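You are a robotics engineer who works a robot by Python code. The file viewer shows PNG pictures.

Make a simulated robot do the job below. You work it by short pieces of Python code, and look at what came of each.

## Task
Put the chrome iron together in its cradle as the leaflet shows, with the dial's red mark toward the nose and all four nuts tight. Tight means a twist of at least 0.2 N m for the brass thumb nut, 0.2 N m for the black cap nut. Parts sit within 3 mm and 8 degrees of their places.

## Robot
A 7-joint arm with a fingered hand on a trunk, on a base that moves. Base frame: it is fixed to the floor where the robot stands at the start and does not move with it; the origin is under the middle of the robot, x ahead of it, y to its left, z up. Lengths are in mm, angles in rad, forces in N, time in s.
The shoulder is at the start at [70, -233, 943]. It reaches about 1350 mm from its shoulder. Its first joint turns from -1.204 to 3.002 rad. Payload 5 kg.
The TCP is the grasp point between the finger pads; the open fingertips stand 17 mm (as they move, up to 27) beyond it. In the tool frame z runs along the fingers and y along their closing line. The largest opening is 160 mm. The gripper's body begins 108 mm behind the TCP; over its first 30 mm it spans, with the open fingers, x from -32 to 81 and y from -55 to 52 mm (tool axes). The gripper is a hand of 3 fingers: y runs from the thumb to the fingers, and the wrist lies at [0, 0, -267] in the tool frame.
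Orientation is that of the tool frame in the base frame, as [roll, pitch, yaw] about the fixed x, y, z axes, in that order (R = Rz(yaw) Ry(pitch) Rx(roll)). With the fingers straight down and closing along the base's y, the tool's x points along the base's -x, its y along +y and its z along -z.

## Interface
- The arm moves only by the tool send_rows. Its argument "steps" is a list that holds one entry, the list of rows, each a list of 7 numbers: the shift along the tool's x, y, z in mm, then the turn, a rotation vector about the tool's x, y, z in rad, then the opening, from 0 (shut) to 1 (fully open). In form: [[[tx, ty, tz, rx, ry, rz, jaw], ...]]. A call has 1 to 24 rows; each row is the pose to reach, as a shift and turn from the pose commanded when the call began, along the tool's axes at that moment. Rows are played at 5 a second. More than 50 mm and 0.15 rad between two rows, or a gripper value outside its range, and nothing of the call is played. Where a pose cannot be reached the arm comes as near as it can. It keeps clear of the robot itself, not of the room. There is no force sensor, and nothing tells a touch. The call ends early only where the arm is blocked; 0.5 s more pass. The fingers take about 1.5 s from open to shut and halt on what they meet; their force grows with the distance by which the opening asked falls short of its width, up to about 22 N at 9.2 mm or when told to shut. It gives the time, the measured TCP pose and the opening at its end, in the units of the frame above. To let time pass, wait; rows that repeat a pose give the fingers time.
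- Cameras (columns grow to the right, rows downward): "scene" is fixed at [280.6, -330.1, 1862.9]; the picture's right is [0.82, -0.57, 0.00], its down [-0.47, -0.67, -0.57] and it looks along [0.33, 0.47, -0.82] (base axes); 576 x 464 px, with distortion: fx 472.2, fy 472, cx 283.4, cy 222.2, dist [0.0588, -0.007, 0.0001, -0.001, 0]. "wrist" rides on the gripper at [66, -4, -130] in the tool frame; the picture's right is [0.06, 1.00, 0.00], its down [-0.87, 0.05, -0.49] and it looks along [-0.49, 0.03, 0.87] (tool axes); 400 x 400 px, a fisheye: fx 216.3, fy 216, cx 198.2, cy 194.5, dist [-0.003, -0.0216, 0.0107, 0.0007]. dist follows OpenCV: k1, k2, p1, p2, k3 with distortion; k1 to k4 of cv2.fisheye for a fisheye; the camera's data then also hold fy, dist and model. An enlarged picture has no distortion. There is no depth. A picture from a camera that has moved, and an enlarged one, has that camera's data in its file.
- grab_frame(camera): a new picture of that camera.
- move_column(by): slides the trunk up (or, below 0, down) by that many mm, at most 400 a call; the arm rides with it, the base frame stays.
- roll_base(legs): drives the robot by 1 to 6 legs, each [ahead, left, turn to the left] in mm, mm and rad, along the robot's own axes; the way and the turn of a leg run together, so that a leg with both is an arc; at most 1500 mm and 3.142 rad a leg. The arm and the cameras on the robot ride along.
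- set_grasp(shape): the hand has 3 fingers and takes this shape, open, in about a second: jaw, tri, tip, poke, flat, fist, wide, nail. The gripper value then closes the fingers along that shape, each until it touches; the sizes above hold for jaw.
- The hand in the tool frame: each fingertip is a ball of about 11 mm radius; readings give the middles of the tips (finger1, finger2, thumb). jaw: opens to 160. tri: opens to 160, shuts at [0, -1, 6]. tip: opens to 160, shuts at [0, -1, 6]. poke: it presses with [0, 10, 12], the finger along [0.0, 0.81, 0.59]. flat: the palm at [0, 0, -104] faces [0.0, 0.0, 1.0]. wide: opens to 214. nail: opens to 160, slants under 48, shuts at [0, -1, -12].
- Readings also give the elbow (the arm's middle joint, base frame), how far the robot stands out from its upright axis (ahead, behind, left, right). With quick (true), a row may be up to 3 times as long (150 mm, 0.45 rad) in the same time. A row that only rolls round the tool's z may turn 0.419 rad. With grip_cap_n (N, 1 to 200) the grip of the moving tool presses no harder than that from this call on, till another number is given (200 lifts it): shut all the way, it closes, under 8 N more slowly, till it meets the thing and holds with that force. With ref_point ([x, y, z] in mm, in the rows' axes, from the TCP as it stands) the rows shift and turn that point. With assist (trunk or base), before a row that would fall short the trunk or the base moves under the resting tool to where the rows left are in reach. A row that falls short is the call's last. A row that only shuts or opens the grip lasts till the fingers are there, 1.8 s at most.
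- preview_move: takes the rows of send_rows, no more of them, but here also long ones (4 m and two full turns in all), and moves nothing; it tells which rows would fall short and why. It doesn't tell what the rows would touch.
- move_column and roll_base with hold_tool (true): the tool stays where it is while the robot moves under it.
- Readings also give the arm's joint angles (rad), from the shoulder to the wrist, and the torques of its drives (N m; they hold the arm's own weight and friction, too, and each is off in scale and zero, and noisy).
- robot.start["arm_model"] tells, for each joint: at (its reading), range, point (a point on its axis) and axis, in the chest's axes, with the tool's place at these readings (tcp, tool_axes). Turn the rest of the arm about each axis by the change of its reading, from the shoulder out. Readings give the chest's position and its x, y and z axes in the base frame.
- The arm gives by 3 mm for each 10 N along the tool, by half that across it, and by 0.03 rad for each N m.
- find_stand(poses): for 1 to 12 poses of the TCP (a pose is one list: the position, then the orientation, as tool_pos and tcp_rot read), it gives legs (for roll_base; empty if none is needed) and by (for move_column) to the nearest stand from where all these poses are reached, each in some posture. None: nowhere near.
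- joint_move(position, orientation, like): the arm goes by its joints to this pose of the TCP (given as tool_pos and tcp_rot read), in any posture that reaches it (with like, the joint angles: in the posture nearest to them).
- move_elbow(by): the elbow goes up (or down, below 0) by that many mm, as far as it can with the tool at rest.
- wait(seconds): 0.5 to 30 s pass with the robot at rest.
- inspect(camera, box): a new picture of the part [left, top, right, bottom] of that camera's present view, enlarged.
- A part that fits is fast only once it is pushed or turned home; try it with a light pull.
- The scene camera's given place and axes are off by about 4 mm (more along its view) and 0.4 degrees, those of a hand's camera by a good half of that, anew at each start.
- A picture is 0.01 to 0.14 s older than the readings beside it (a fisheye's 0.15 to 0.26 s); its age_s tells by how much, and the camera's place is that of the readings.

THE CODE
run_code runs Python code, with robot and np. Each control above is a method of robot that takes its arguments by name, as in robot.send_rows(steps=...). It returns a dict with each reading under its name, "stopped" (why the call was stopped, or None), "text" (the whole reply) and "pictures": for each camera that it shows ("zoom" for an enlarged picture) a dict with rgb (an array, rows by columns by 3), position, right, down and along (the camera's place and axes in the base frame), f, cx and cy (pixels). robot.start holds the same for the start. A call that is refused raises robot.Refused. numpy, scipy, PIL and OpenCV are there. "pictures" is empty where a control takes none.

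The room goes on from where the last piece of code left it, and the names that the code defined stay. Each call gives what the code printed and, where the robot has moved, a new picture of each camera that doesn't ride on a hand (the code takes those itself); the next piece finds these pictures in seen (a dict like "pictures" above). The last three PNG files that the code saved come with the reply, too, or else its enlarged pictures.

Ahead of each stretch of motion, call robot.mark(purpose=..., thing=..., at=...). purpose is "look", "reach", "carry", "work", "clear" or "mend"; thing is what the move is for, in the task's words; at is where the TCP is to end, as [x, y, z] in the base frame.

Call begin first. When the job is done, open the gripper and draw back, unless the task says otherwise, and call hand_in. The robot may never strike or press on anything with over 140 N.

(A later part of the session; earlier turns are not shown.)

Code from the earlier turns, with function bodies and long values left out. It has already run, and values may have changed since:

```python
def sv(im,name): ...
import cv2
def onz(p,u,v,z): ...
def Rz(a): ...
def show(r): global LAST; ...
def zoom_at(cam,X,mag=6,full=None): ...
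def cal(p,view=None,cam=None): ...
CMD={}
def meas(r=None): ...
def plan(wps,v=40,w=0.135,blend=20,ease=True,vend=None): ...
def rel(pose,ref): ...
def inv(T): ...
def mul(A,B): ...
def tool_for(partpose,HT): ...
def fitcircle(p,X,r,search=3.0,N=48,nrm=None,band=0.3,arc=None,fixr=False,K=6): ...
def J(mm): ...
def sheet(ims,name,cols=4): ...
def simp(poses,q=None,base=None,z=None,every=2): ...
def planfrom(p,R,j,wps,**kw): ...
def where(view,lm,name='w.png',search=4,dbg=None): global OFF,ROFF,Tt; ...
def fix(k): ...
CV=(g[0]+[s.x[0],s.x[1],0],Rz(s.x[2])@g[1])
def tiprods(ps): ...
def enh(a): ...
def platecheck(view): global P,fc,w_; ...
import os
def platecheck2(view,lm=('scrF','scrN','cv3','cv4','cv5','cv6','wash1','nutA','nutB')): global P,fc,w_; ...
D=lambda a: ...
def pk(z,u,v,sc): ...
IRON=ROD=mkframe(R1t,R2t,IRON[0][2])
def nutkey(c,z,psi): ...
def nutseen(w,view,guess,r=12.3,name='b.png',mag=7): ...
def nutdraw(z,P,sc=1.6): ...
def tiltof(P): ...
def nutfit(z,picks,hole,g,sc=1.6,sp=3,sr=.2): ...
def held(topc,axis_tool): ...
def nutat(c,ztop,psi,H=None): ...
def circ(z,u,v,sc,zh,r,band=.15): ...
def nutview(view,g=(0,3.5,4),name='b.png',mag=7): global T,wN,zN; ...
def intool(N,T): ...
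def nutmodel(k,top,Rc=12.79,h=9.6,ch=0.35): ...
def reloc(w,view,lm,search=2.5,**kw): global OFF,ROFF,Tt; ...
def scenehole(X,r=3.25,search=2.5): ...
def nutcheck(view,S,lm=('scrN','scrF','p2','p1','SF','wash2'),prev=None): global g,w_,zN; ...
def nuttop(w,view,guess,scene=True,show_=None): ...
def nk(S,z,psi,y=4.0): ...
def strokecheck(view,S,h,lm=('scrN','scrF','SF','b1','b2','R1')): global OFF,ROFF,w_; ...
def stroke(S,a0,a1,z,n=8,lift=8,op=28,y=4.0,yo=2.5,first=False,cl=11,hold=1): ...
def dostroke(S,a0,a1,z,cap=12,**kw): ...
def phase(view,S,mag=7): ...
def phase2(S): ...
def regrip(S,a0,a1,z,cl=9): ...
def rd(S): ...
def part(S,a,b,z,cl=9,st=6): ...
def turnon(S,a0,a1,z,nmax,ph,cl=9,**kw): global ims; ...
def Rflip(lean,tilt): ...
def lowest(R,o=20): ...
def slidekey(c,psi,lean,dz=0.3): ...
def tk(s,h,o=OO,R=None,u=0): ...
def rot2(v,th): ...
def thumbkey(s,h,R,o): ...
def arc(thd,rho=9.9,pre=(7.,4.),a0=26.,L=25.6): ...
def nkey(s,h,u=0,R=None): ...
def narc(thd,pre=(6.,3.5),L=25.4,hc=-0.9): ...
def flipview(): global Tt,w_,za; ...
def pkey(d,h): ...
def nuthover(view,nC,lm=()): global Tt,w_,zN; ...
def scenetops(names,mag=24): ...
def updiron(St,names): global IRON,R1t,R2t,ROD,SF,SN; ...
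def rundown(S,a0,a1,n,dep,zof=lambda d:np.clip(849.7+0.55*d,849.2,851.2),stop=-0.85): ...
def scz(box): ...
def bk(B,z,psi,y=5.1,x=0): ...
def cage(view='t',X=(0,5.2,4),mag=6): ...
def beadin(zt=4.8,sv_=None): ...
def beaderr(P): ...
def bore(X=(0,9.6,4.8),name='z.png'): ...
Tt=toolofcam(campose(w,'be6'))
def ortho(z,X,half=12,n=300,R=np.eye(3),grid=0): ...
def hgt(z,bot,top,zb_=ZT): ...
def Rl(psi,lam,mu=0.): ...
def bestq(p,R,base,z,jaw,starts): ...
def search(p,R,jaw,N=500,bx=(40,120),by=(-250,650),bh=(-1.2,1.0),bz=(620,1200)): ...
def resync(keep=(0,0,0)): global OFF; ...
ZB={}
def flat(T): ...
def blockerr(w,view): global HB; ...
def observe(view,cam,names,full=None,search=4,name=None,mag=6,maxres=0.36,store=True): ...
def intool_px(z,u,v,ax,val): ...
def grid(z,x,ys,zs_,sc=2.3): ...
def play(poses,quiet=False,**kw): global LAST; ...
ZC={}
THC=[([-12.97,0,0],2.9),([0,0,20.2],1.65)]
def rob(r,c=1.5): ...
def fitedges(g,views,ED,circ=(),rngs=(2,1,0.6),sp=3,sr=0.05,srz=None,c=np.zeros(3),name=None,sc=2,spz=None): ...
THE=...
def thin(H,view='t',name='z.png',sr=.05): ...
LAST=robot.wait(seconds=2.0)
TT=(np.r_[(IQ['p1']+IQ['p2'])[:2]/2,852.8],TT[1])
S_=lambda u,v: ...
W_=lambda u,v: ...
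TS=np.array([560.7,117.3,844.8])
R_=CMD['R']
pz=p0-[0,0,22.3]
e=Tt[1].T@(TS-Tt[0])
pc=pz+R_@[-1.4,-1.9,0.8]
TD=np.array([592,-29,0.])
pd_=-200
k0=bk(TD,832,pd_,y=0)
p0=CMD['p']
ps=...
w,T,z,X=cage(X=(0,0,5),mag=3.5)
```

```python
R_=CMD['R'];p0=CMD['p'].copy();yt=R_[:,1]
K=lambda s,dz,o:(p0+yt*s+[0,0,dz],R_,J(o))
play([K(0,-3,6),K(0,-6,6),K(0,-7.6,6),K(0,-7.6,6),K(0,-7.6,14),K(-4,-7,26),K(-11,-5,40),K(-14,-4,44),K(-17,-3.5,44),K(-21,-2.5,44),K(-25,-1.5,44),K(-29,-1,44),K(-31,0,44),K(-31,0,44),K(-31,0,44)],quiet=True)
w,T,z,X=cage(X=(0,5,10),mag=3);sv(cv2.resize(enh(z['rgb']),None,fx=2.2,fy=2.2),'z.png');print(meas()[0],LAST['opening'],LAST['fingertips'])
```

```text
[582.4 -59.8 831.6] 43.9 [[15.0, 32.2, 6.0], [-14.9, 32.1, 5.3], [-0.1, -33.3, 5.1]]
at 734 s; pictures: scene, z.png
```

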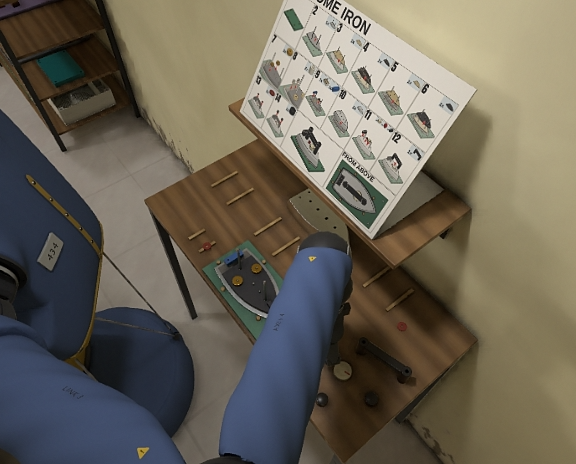

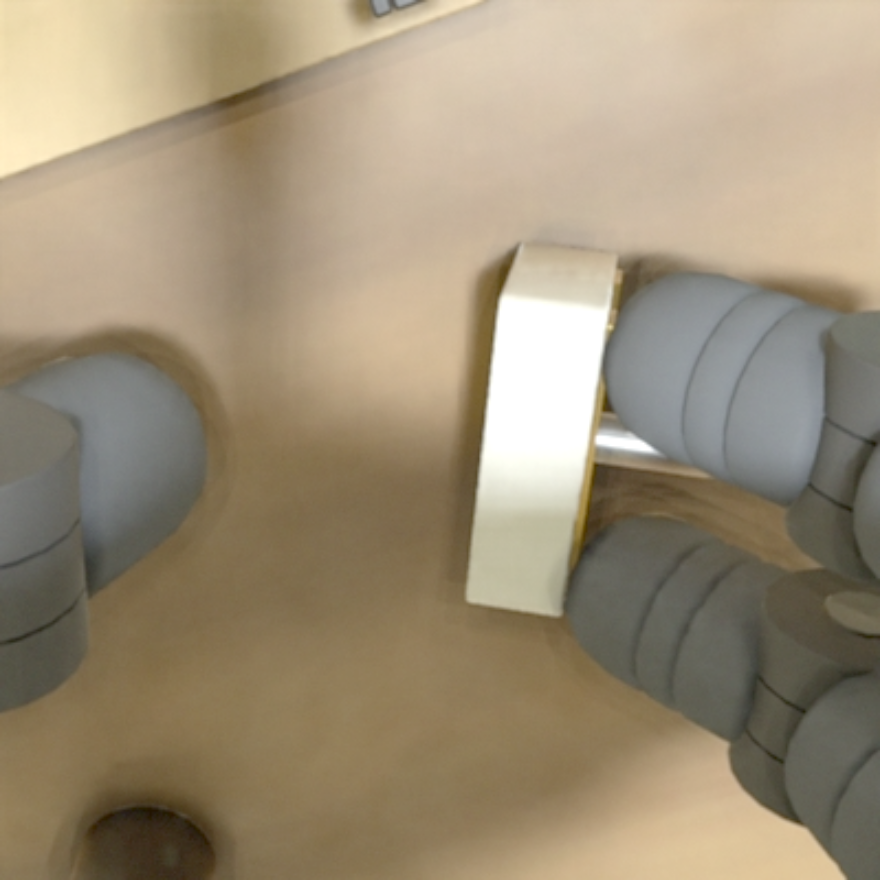

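```python
play([K(-32.5,1.8,44),K(-34.5,3.6,44),K(-37,5.0,44),K(-40,5.8,44),K(-42,6,44),K(-42,6,44),K(-42,6,44)],quiet=True)
w,T,z,X=cage(X=(0,5,10),mag=3);sv(cv2.resize(enh(z['rgb']),None,fx=2.2,fy=2.2),'z.png');print(meas()[0],LAST['opening'],LAST['fingertips'])
```

```text
[577.5 -70.1 837.6] 43.9 [[15.0, 32.2, 6.0], [-14.9, 32.1, 5.3], [-0.1, -33.3, 5.1]]
at 736 s; pictures: scene, z.png
```

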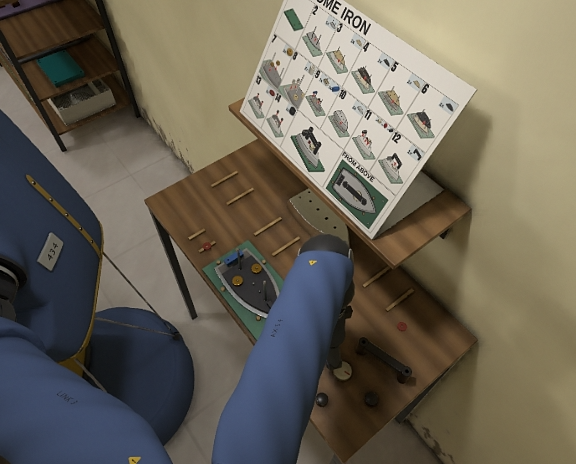

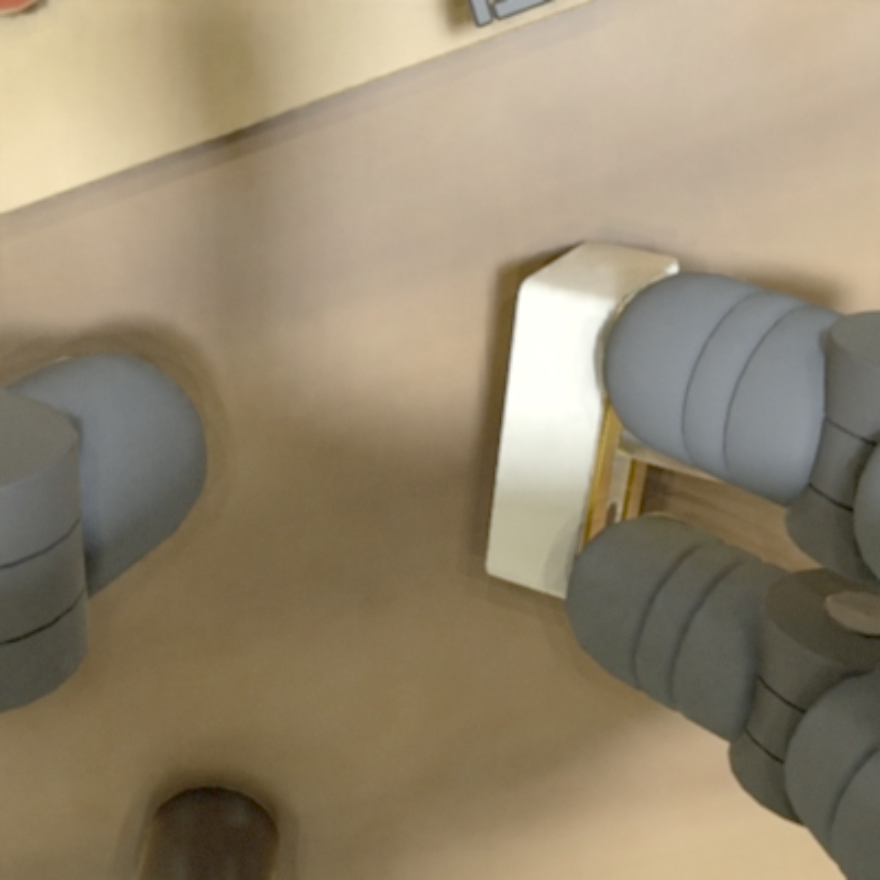

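```python
play([K(-44.5,5.8,44),K(-47,5.3,44),K(-49,4.8,44),K(-49,4.8,44),K(-49,4.8,44),K(-49,4.8,44)],quiet=True)
w,T,z,X=cage(X=(0,5,15),mag=3);sv(cv2.resize(enh(z['rgb']),None,fx=2.2,fy=2.2),'z.png');print(meas()[0],LAST['opening'],LAST['fingertips'])
```

```text
[574.6 -76.4 837. ] 43.9 [[15.0, 32.2, 6.0], [-14.9, 32.1, 5.3], [-0.1, -33.3, 5.1]]
at 737 s; pictures: scene, z.png
```

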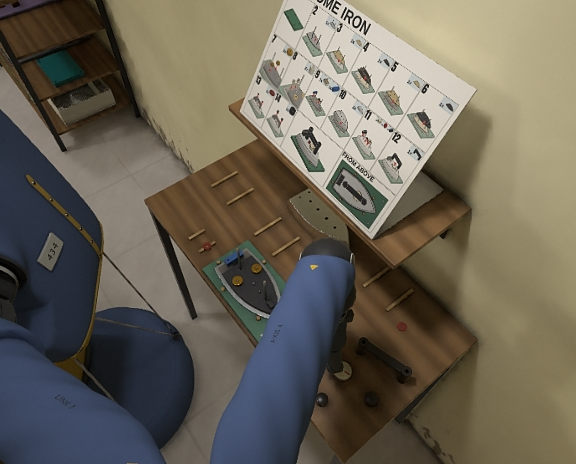

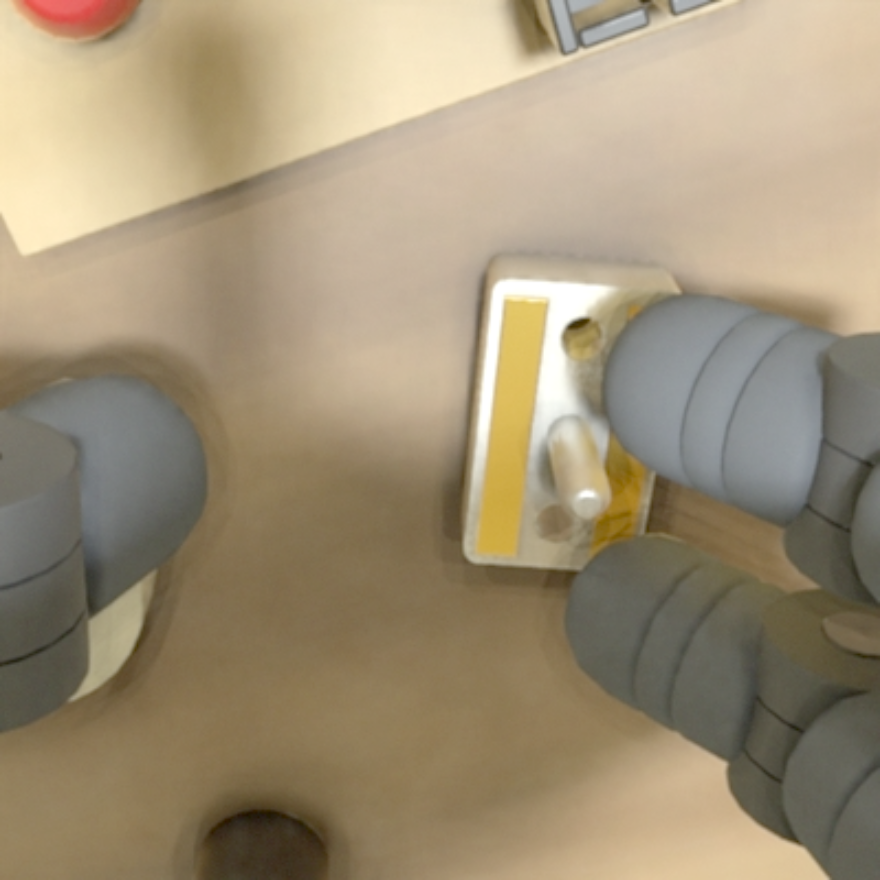

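```python
w=where('th9',['scrF','scrN'],search=3.5);fc=cal(w,'th9');print(Tt[0])
z=cal(zoom_at('wrist',Tt[0]+Tt[1]@[0,20,24],mag=4.5,full=fc),'th9')
s3=Tt[0]+Tt[1]@[0,20,4];f=fitcircle(z,np.r_[s3[:2],831.8],1.65,search=5,band=.15);s3=onz(z,*f['uv'],831.8);print(s3,f['r'],f['res'])
g=(np.r_[s3[:2],811.6],Rz(np.radians(pd_+180-2)))
TH3=fitedges(g,[z],THE,THC,sr=.004,spz=.5,rngs=(1.5,1,.6),name='z.png');print(TH3[0],np.degrees(np.arctan2(TH3[1][1,0],TH3[1][0,0])),mul(inv(Tt),TH3)[0])
zd=cal(zoom_at('scene',[583,-136,812],mag=16));ZD=zd
sheet([cv2.resize(enh(a['rgb']),None,fx=1.5,fy=1.5) for a in (zd,ZC['dial'],ZB['dial'])],'a.png')
```

```text
loc th9 ['scrF', 'scrN'] res [0. 0.] world corr [-0.55  0.21  0.25] [ 0.01 -0.02  0.07] sd [0.76 0.92 0.61]
true-cmd [-3.57  0.12 -2.05] [ 0.07 -0.02  0.12]
[573.17 -74.92 836.25]
[580.57 -53.89 831.8 ] 1.7167003194012453 0.5055470821216932
edges 23 inl 15 circ [-0.1 -1.6 -0.   1.2] sd [0.17 0.04 0.34] [0.15 0.17 0.18]
[580.89 -53.86 811.26] -20.157406443857138 [-0.1  22.4  25.02]
at 737 s; pictures: w.png, dbg.png, z.png
```

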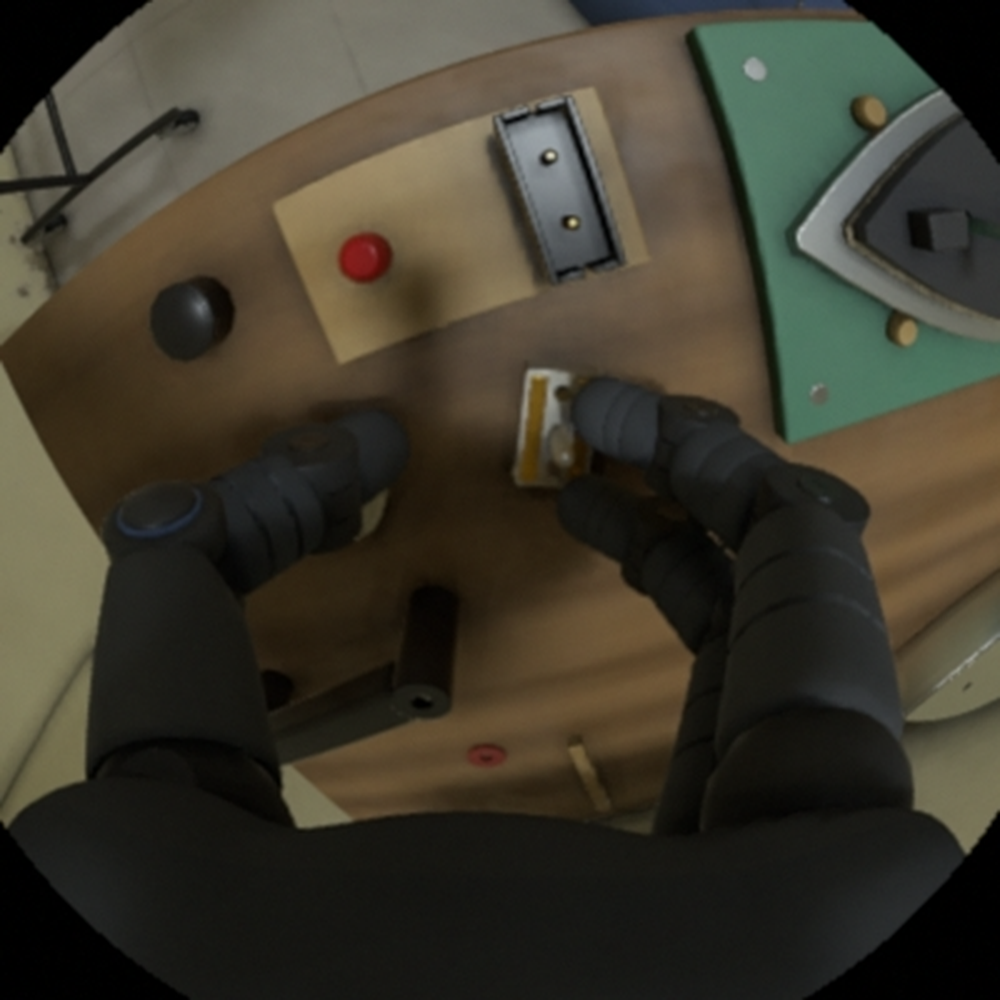

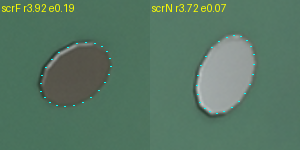

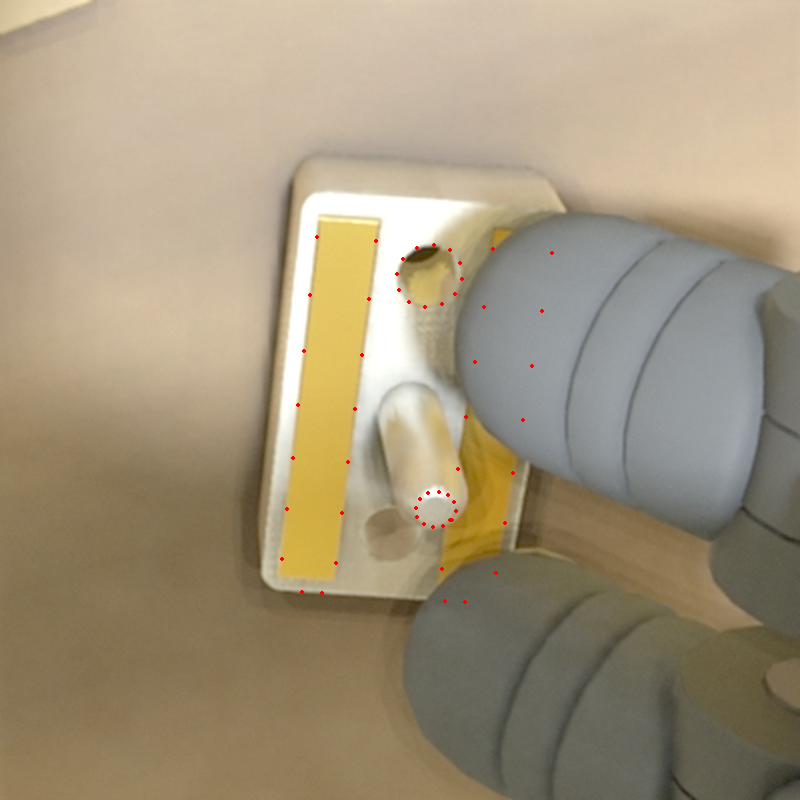

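```python
ZE={}
for n,X,mg in (('sock',[509,-38,828],4),('lamp',[506,-95,816],8),('cap',[503,-160,812],6),('foot',[648.5,-120.6,830],4)):
    ZE[n]=cal(zoom_at('wrist',X,mag=mg,full=fc),'th9')
sheet([cv2.resize(enh(z['rgb']),None,fx=1.2,fy=1.2) for z in ZE.values()],'b.png',4)
pn=-200.2;OFF=np.array([-3.0,-0.5,-2.0]);ROFF=np.eye(3)
k0=bk(TH3[0],872,pn,y=0)
robot.mark(purpose="reach",thing="thermostat",at=[float(v) for v in bk(TH3[0],806,pn,y=0)[0]])
p0=CMD['p'];play(plan([(p0+[2,5,22],None,None),k0+(J(44),)],v=22),quiet=True)
r=show(robot.set_grasp(shape='nail'));CMD['jaw']=1.0;print(r['fingertips'])
k1=bk(TH3[0],842,pn,y=0)
play([k0+(J(110),),(k0[0]-[0,0,3],k0[1],J(70)),(k0[0]-[0,0,10],k0[1],J(45)),(k0[0]-[0,0,20],k0[1],J(36)),k1+(J(34),),k1+(J(34),),k1+(J(34),),k1+(J(34),)])
w=where('tha',['scrF','scrN'],search=3.5);print(Tt[0],LAST['fingertips'])
z=cal(zoom_at('wrist',TH3[0],mag=4.5,full=cal(w,'tha')),'tha');TH3=fitedges(TH3,[z],THE,THC,sr=.004,spz=.5,rngs=(1.5,1,.6));print(mul(inv(Tt),TH3)[0]);os.remove('dbg.png')
```

```text
t 739.1 pos [580.5, -53.7, 872.1] rot [3.141, 0.002, 2.793] open 159.4 stopped None
  q [ 2.11  0.66 -2.12  2.07 -1.2   0.27  1.19] elbow [239.9, -275.5, 1371.1] base [77.7, 437.4, -0.497] chest z 1150.2 shelf: 146.0 97.0 97.0
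[[15.2, 89.7, 6.7], [-15.2, 88.8, 6.5], [-0.1, -90.7, 5.8]]
t 742.0 pos [581.8, -54.8, 842.0] rot [3.141, 0.002, 2.793] open 33.9 stopped None
  q [ 2.07  0.65 -2.14  2.06 -1.17  0.23  1.2 ] elbow [248.7, -277.5, 1355.0] base [77.7, 437.4, -0.497] chest z 1148.7 shelf: 126.0 96.0 96.0
  err [-2.09 -1.44 -2.  ] [-0.01 -0.12  0.23] {'shelf': 49, 'wall': 244, 'rods': 81, 'table': 81, 'back': 315, 'cover': 194}
loc tha ['scrF', 'scrN'] res [0. 0.] world corr [-0.2   1.52 -0.29] [ 0.04 -0.    0.03] sd [0.77 0.86 0.54]
true-cmd [-3.47  0.43 -2.89] [ 0.07 -0.12  0.3 ]
[580.42 -52.93 841.11] [[14.3, 25.6, -11.8], [-14.4, 26.1, -12.8], [-0.1, -30.6, -12.9]]
edges 32 inl 23 circ [-0.1 -0.5  0.   0.6] sd [0.14 0.06 0.3 ] [0.15 0.15 0.15]
[-0.71 -1.03 29.58]
at 742 s; pictures: scene, b.png, w.png
```

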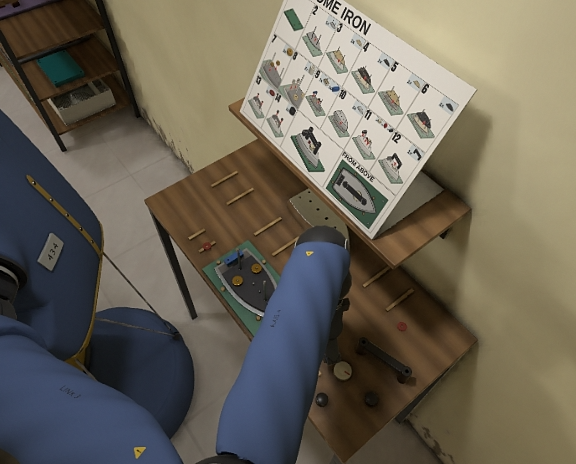

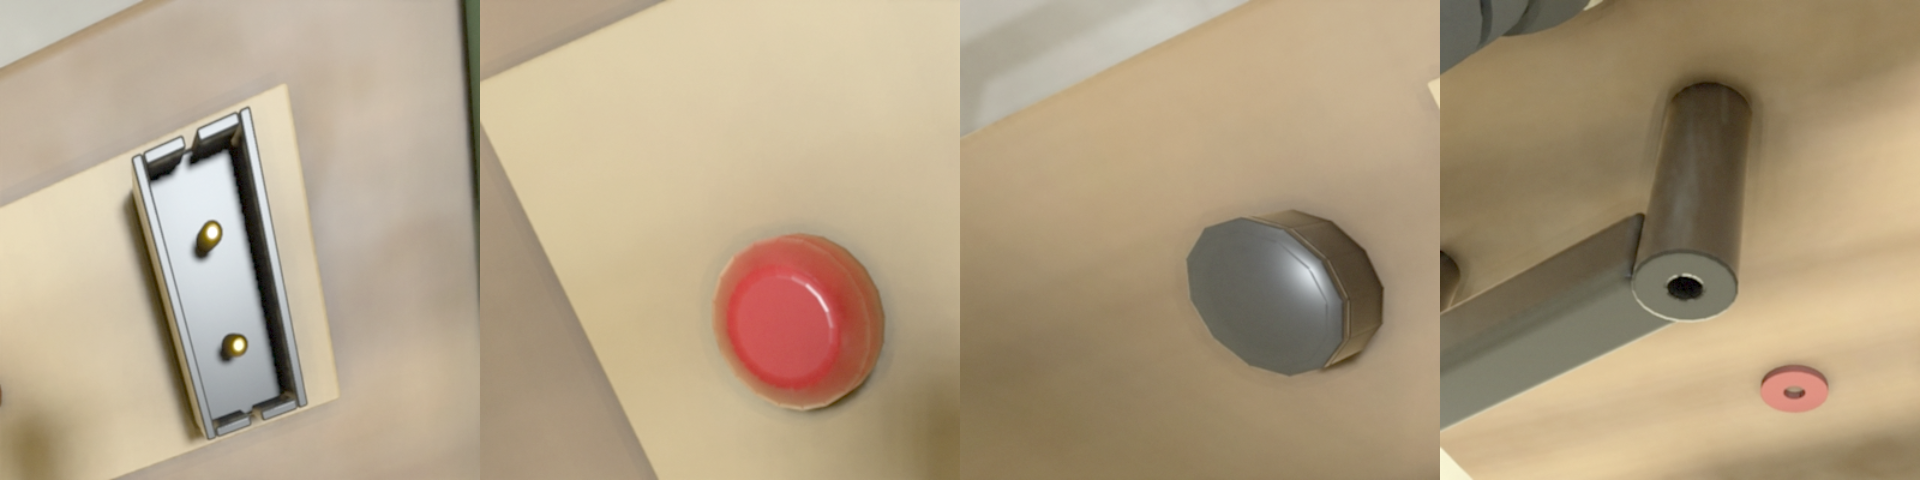

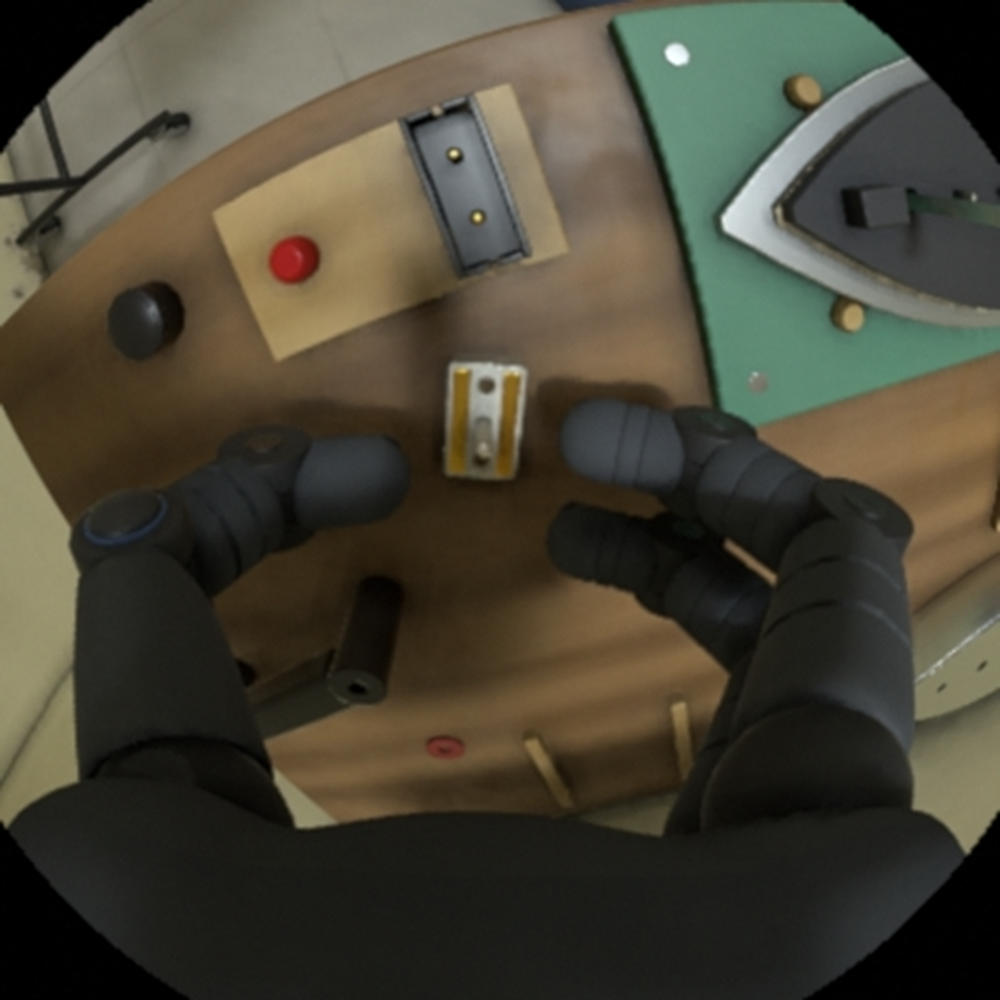

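```python
R_=CMD['R'];p0=CMD['p']+R_@[-0.7,1.3,0];pz=p0-[0,0,34.0]
play(plan([(p0-[0,0,12],R_,J(33)),(pz,R_,J(31),9)],v=12)+[(pz,R_,J(31))]*2,quiet=True)
w=where('thb',['scrF','scrN'],search=3);z=cal(zoom_at('wrist',TH3[0],mag=4.5,full=cal(w,'thb')),'thb');P=fitedges(TH3,[z],THE,THC,sr=.004,spz=1,rngs=(1.5,1,.6));e=mul(inv(Tt),P)[0];print(e,meas()[0],LAST['fingertips'])
os.remove('dbg.png')
```

```text
loc thb ['scrF'] res [0.] world corr [-1.69  0.5  -0.7 ] [0.   0.04 0.02] sd [1.75 0.86 2.54]
true-cmd [-3.57  1.04 -2.57] [ 0.04 -0.04  0.19]
edges 32 inl 23 circ [ 0.1 -0.7 -0.1  0.5] sd [0.15 0.06 0.27] [0.13 0.13 0.14]
[-0.07 -2.83 -4.1 ] [582.6 -51.8 807.9] [[14.8, 25.0, -10.9], [-14.4, 26.1, -12.8], [0.8, -27.5, -12.8]]
at 744 s; pictures: scene, w.png
```

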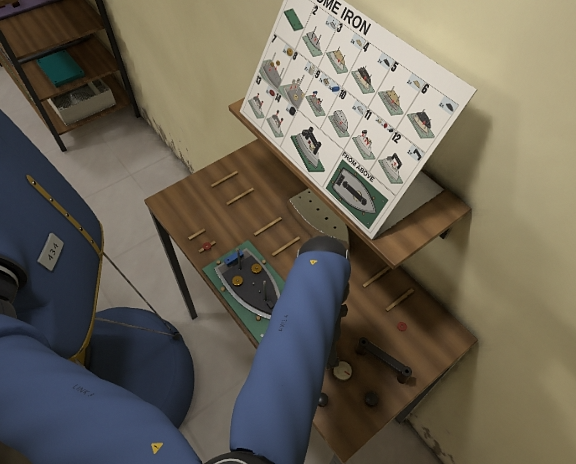

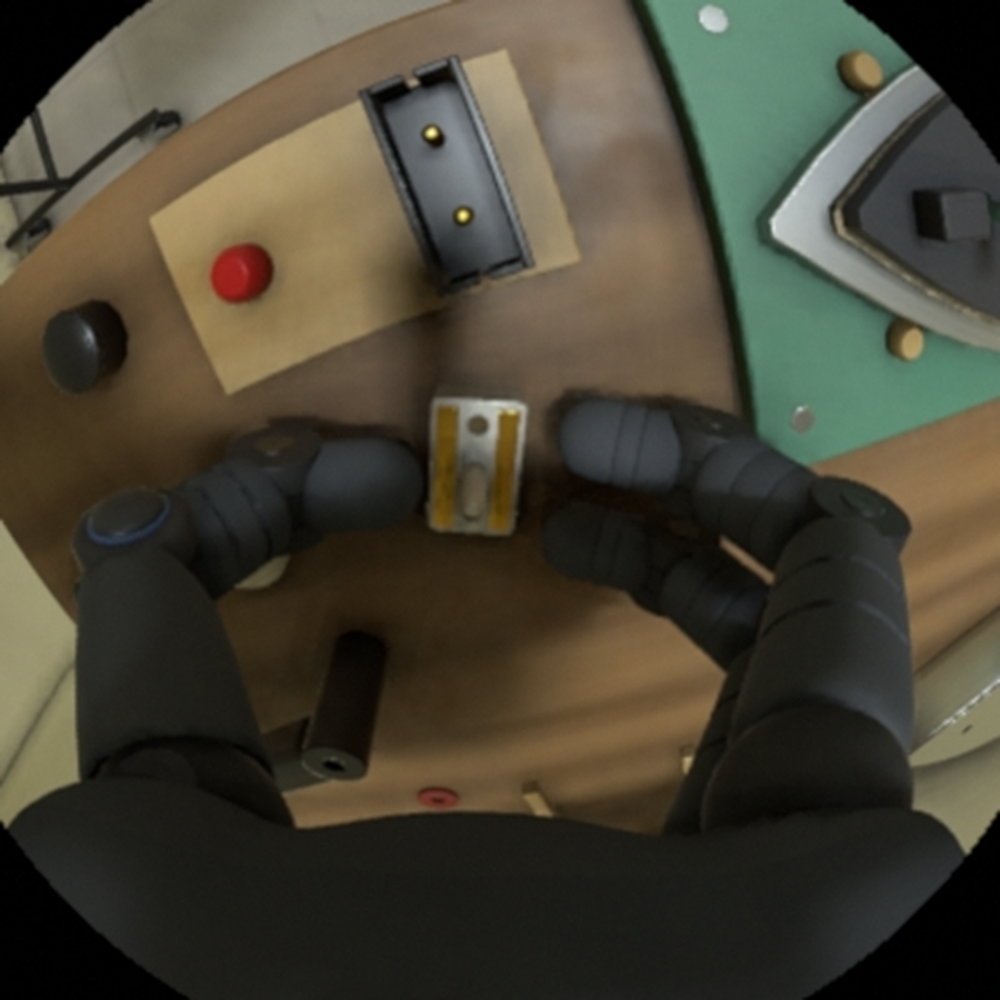

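```python
pc=pz+R_@[0,-1.4,1.3]
play([(pc,R_,J(29)),(pc,R_,0),(pc,R_,0),(pc,R_,0)],quiet=True,grip_cap_n=5);print(meas()[0],LAST['opening'],LAST['fingertips'])
HT0=(np.array([0,-1.5,-5.2]),np.diag([-1.,1,-1]));H0=thin(HT0,sr=.02)
robot.mark(purpose="carry",thing="thermostat",at=[530.,131.,840.])
play([(pc+[0,0,d],R_,0) for d in (3,8,14,20,20,20)],quiet=True);print(meas()[0],LAST['opening'],LAST['fingertips'])
HTh=thin(H0)
```

```text
[582.8 -53.9 808.1] 15.4 [[15.7, 16.3, -12.5], [-15.1, 17.0, -11.0], [-0.2, -21.6, -13.0]]
edges 27 inl 18 circ [-0.3  0.1 -0.1  0. ] sd [0.16 0.07 0.29] [0.17 0.16 0.16]
in hand [ 0.13 -1.61 -4.88] tilt [ 0.42 -0.15] yaw -0.05713912004226636
[582.2 -54.7 828.5] 14.9 [[14.2, 17.5, -10.8], [-15.1, 17.0, -11.0], [-0.2, -21.6, -13.0]]
edges 27 inl 18 circ [-0.2  0.  -0.1 -0. ] sd [0.16 0.06 0.29] [0.17 0.17 0.16]
in hand [ 0.17 -1.48 -4.07] tilt [ 0.77 -0.32] yaw 0.12660679824825793
at 747 s; pictures: scene, z.png
```

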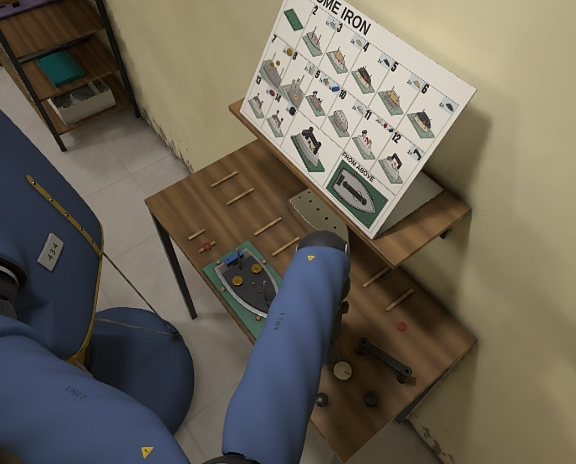

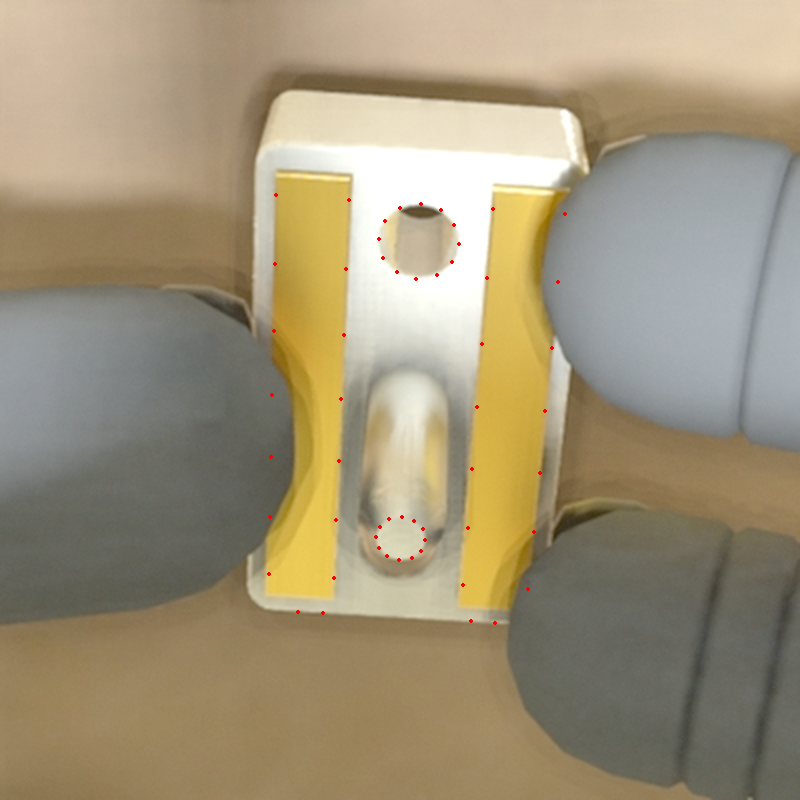

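```python
p0=CMD['p']
ps=plan([(np.r_[586,-25,858],D(-232),None)],v=25);play(ps+[ps[-1]]*2,quiet=True);print(meas()[0],LAST['opening'],LAST['fingertips'])
HTh=thin(HTh)
```

```text
[583.8 -24.2 857.9] 14.9 [[14.2, 17.5, -10.8], [-15.1, 17.0, -11.0], [-0.2, -21.6, -13.0]]
edges 27 inl 17 circ [-0.3  0.1 -0.1 -0. ] sd [0.11 0.14 0.29] [0.17 0.17 0.17]
in hand [ 0.01 -1.39 -4.03] tilt [ 0.88 -0.5 ] yaw 0.11505874599259035
at 748 s; pictures: scene, z.png
```

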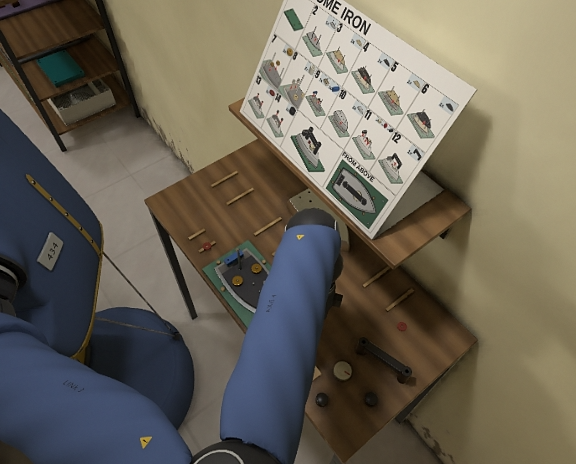

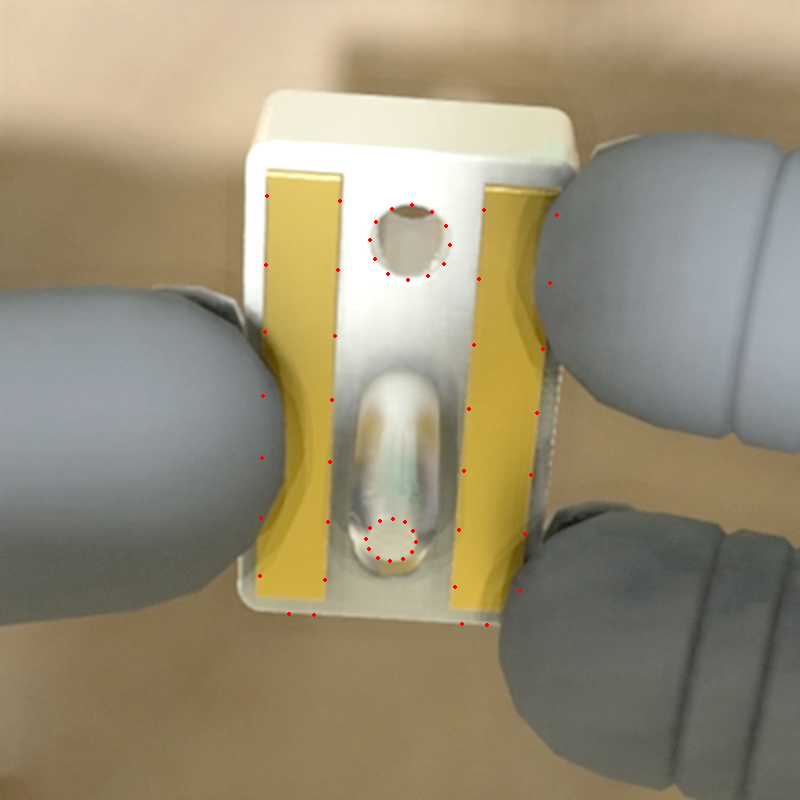

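```python
TT=(np.r_[TT[0][:2],841.3+12],TT[1])
OFF=np.array([-4.0,-1.0,-1.5]);ROFF=np.eye(3)
kh=fix(flat(tool_for((TT[0]+[0,0,8],TT[1]),HTh)));print(kh[0],np.degrees(np.arctan2(kh[1][1,0],kh[1][0,0])))
ps=plan([(np.r_[580,15,935],D(-250),None),(np.r_[560,75,946],D(-262),None),(kh[0]+[1,1,88],kh[1],None,30),(kh[0]+[0,2,55],kh[1],None,26),kh+(None,22)],v=34)
print(len(ps));simp(ps,every=0)
play(ps+[ps[-1]]*3)
w=where('thc',['R1','SN','SF','scrF','scrN'],search=3.5);os.remove('w.png')
HTh=thin(HTh,sr=.03);P=mul(Tt,HTh);print(rel(P,TT))
```

```text
[535.15 132.03 858.76] 92.09260016267251
12
worst {'shelf': 41, 'wall': 225, 'rods': 39, 'table': 97, 'back': 319, 'cover': 180, 'm': 17}
t 751.3 pos [532.2, 131.6, 858.0] rot [-3.139, -0.001, 1.607] open 14.9 stopped None
  q [ 2.05  0.46 -1.96  2.3  -1.17  0.21  2.83] elbow [338.5, -217.8, 1376.1] base [77.7, 437.4, -0.497] chest z 1148.0 shelf: 170.0 133.0 133.0
  err [-2.95 -0.43 -0.76] [ 0.05  0.15 -0.02] {'shelf': 87, 'wall': 257, 'rods': 45, 'table': 98, 'back': 343, 'cover': 172}
loc thc ['R1', 'SN', 'SF', 'scrF', 'scrN'] res [0.7 1.6 1.2 0.4 2.2] world corr [-0.85 -1.   -0.22] [ 0.29 -0.04  0.01] sd [0.08 0.19 0.17]
true-cmd [-2.88  0.1  -1.21] [0.28 0.15 0.01]
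edges 27 inl 16 circ [-0.4  0.4 -0.  -0.2] sd [0.03 0.17 0.29] [0.16 0.17 0.17]
in hand [ 0.39 -1.33 -4.57] tilt [ 0.81 -0.48] yaw 0.1681232414994436
(array([-1.47,  1.2 ,  8.83]), array([ 0.35, -0.52,  0.06]))
at 751 s; pictures: scene, dbg.png, z.png
```

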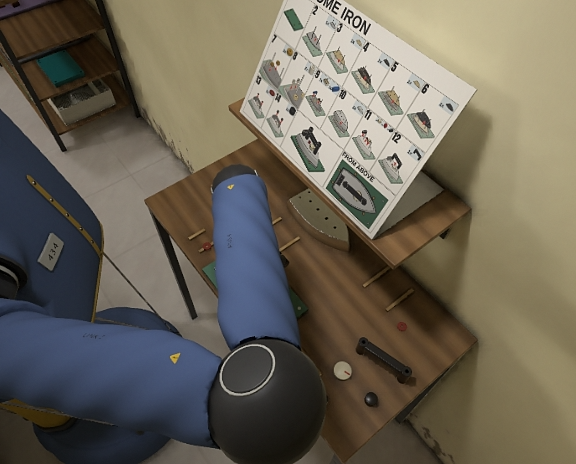

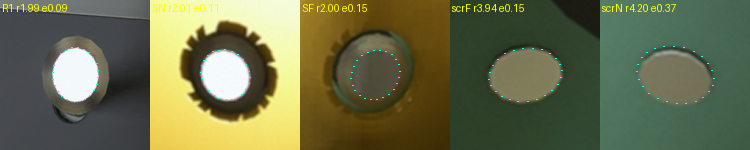

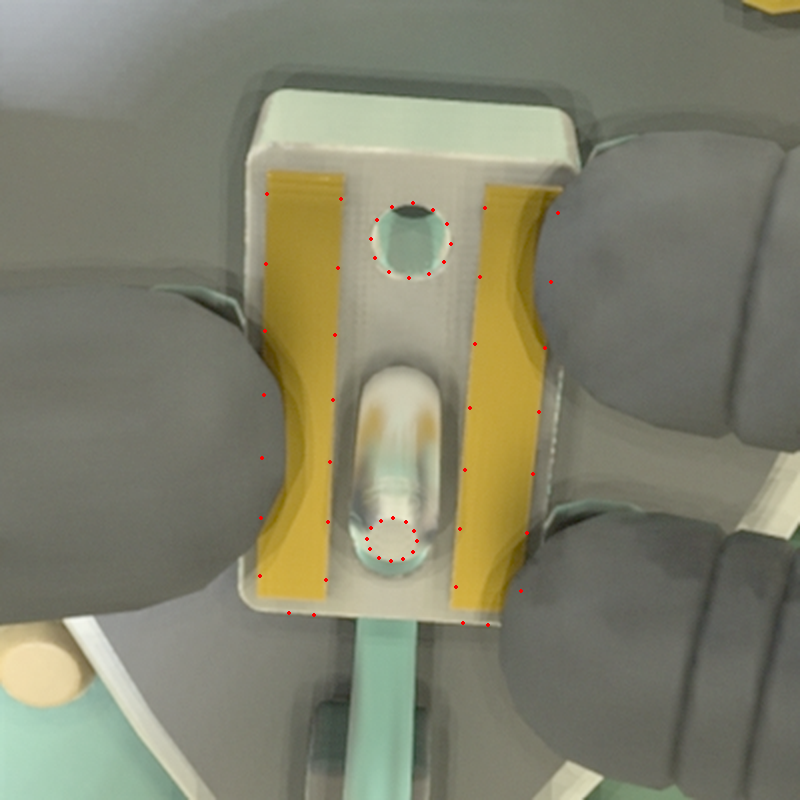

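```python
HTh=(np.array([0.2,-1.38,-4.25]),HTh[1])
reloc(w,'thc',['R1','SN','SF','scrF'],search=1.5);P=mul(Tt,HTh);e=P[0]-TT[0];print(e)
R_=CMD['R'];k=(CMD['p']-np.r_[e[:2],e[2]-2.0],R_,0)
play([(CMD['p']-np.r_[e[:2],3],R_,0),k,k,k,k],quiet=True)
w=where('thd',['R1','SN','SF','scrF'],search=2.5);P=mul(Tt,HTh);e=P[0]-TT[0];print(e,rel(P,TT)[1]);os.remove('w.png')
if np.hypot(*e[:2])<0.9:
    p0=CMD['p']-np.r_[e[:2]*.6,0];dz=e[2]+8.3
    play([(p0-[0,0,d],R_,0) for d in (1.5,3.5,6,dz-2,dz-.3,dz-.3,dz-.3)],quiet=True)
    w=where('the',['R1','SN','SF','scrF'],search=2.5);os.remove('w.png')
H2=thin(HTh,sr=.03);P=mul(Tt,H2);print(rel(P,TT))
```

```text
loc thc ['R1', 'SN', 'SF', 'scrF'] res [0.4 0.7 0.7 0.8] world corr [-0.96 -1.18 -0.14] [ 0.41 -0.12 -0.1 ] sd [0.08 0.18 0.17]
[1.04 1.41 8.45]
loc thd ['R1', 'SN', 'SF', 'scrF'] res [0.5 0.9 0.8 1.1] world corr [-0.38 -0.94  1.23] [ 0.31 -0.12 -0.07] sd [0.07 0.18 0.17]
true-cmd [-2.56  0.55 -0.61] [ 0.37  0.09 -0.09]
[0.36 0.37 2.66] [ 0.4  -0.44 -0.04]
loc the ['R1', 'SN', 'SF', 'scrF'] res [0.5 0.9 0.9 1.4] world corr [-1.89 -0.54 -0.44] [ 0.32 -0.05 -0.03] sd [0.06 0.15 0.15]
true-cmd [-1.85  0.4  -0.88] [ 0.33  0.07 -0.04]
edges 26 inl 20 circ [-0.1 -0. ] sd [0.04 0.36 0.55] [0.17 0.18 0.2 ]
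in hand [ 0.   -1.46 -3.61] tilt [0.47 0.94] yaw 0.4672568172084307
(array([ 0.23,  0.77, -8.92]), array([-0.99, -0.13,  0.3 ]))
at 754 s; pictures: scene, dbg.png, z.png
```

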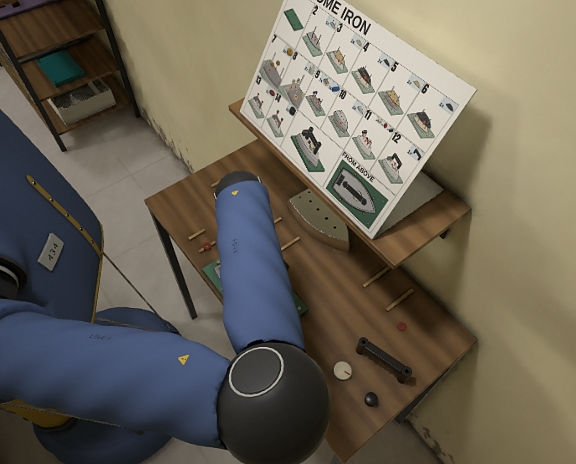

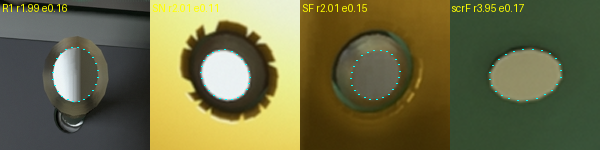

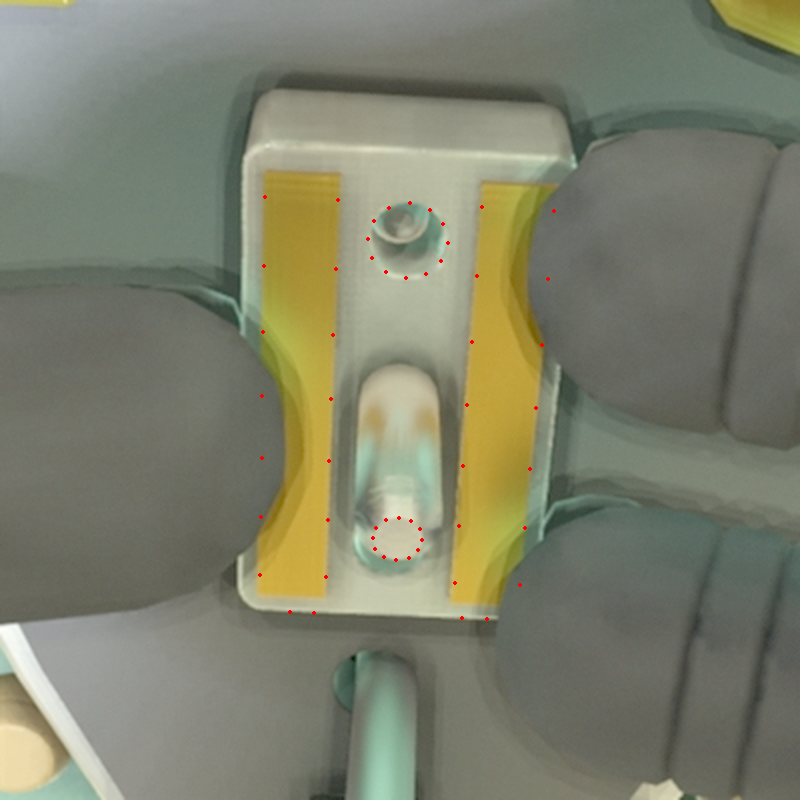

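```python
p0=CMD['p'].copy();R_=CMD['R']
robot.mark(purpose="clear",thing="thermostat",at=[float(v) for v in p0+[0,2,112]])
ps=[(p0,R_,J(24)),(p0,R_,J(31)),(p0+[0,0,2],R_,J(32))]+planfrom(p0+[0,0,2],R_,J(32),[(p0+[0,0,25],R_,J(32),16),(p0+[0,3,116],R_,J(34))],v=40)
play(ps+[ps[-1]]*2,grip_cap_n=200)
w=where('thf',['R1','SN','SF','scrF','scrN','wash2'],search=3);fc=cal(w,'thf')
z=cal(zoom_at('wrist',TT[0]-[0,0,8],mag=6,full=fc),'thf');P=fitedges((TT[0]-[0,0,8.3],TT[1]),[z],THE,THC,sr=.02,rngs=(1.5,1,.6),name='z.png');print(rel(P,TT),rel(P,IRON));THP=P
zc=cal(zoom_at('wrist',CV[0]+CV[1]@[55,0,20],mag=2.6,full=fc),'thf');zcs=cal(zoom_at('scene',CV[0]+CV[1]@[60,-20,20],mag=5.5))
sheet([cv2.resize(enh(a['rgb']),None,fx=k_,fy=k_,interpolation=cv2.INTER_CUBIC) for a,k_ in ((zc,2.3),(zcs,1.75))],'a.png');os.remove('dbg.png')
```

```text
t 756.9 pos [530.5, 133.9, 956.0] rot [-3.139, -0.001, 1.607] open 33.4 stopped None
  q [ 2.18  0.49 -1.87  2.29 -1.22  0.4   2.83] elbow [295.9, -209.3, 1431.4] base [77.7, 437.4, -0.497] chest z 1149.2 shelf: 240.0 159.0 136.0
  err [-3.39  0.5  -1.66] [ 0.05  0.15 -0.02] {'shelf': 90, 'wall': 260, 'rods': 95, 'table': 195, 'back': 330, 'cover': 232}
loc thf ['R1', 'SN', 'SF', 'wash2'] res [0.2 0.6 0.6 0.3] world corr [-2.23 -1.09 -2.01] [ 0.24 -0.11  0.16] sd [0.27 0.19 0.31]
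true-cmd [-4.11  0.52 -3.57] [ 0.18 -0.02  0.12]
edges 31 inl 18 circ [-0.1 -1.3 -0.1  0.5] sd [0.04 0.2  0.61] [0.22 0.23 0.16]
(array([-0.11,  0.69, -8.95]), array([-0.13, -0.67,  0.02])) (array([69.87, -0.11, 24.9 ]), array([-0.13, -0.67, -0.12]))
at 757 s; pictures: scene, w.png, z.png
```

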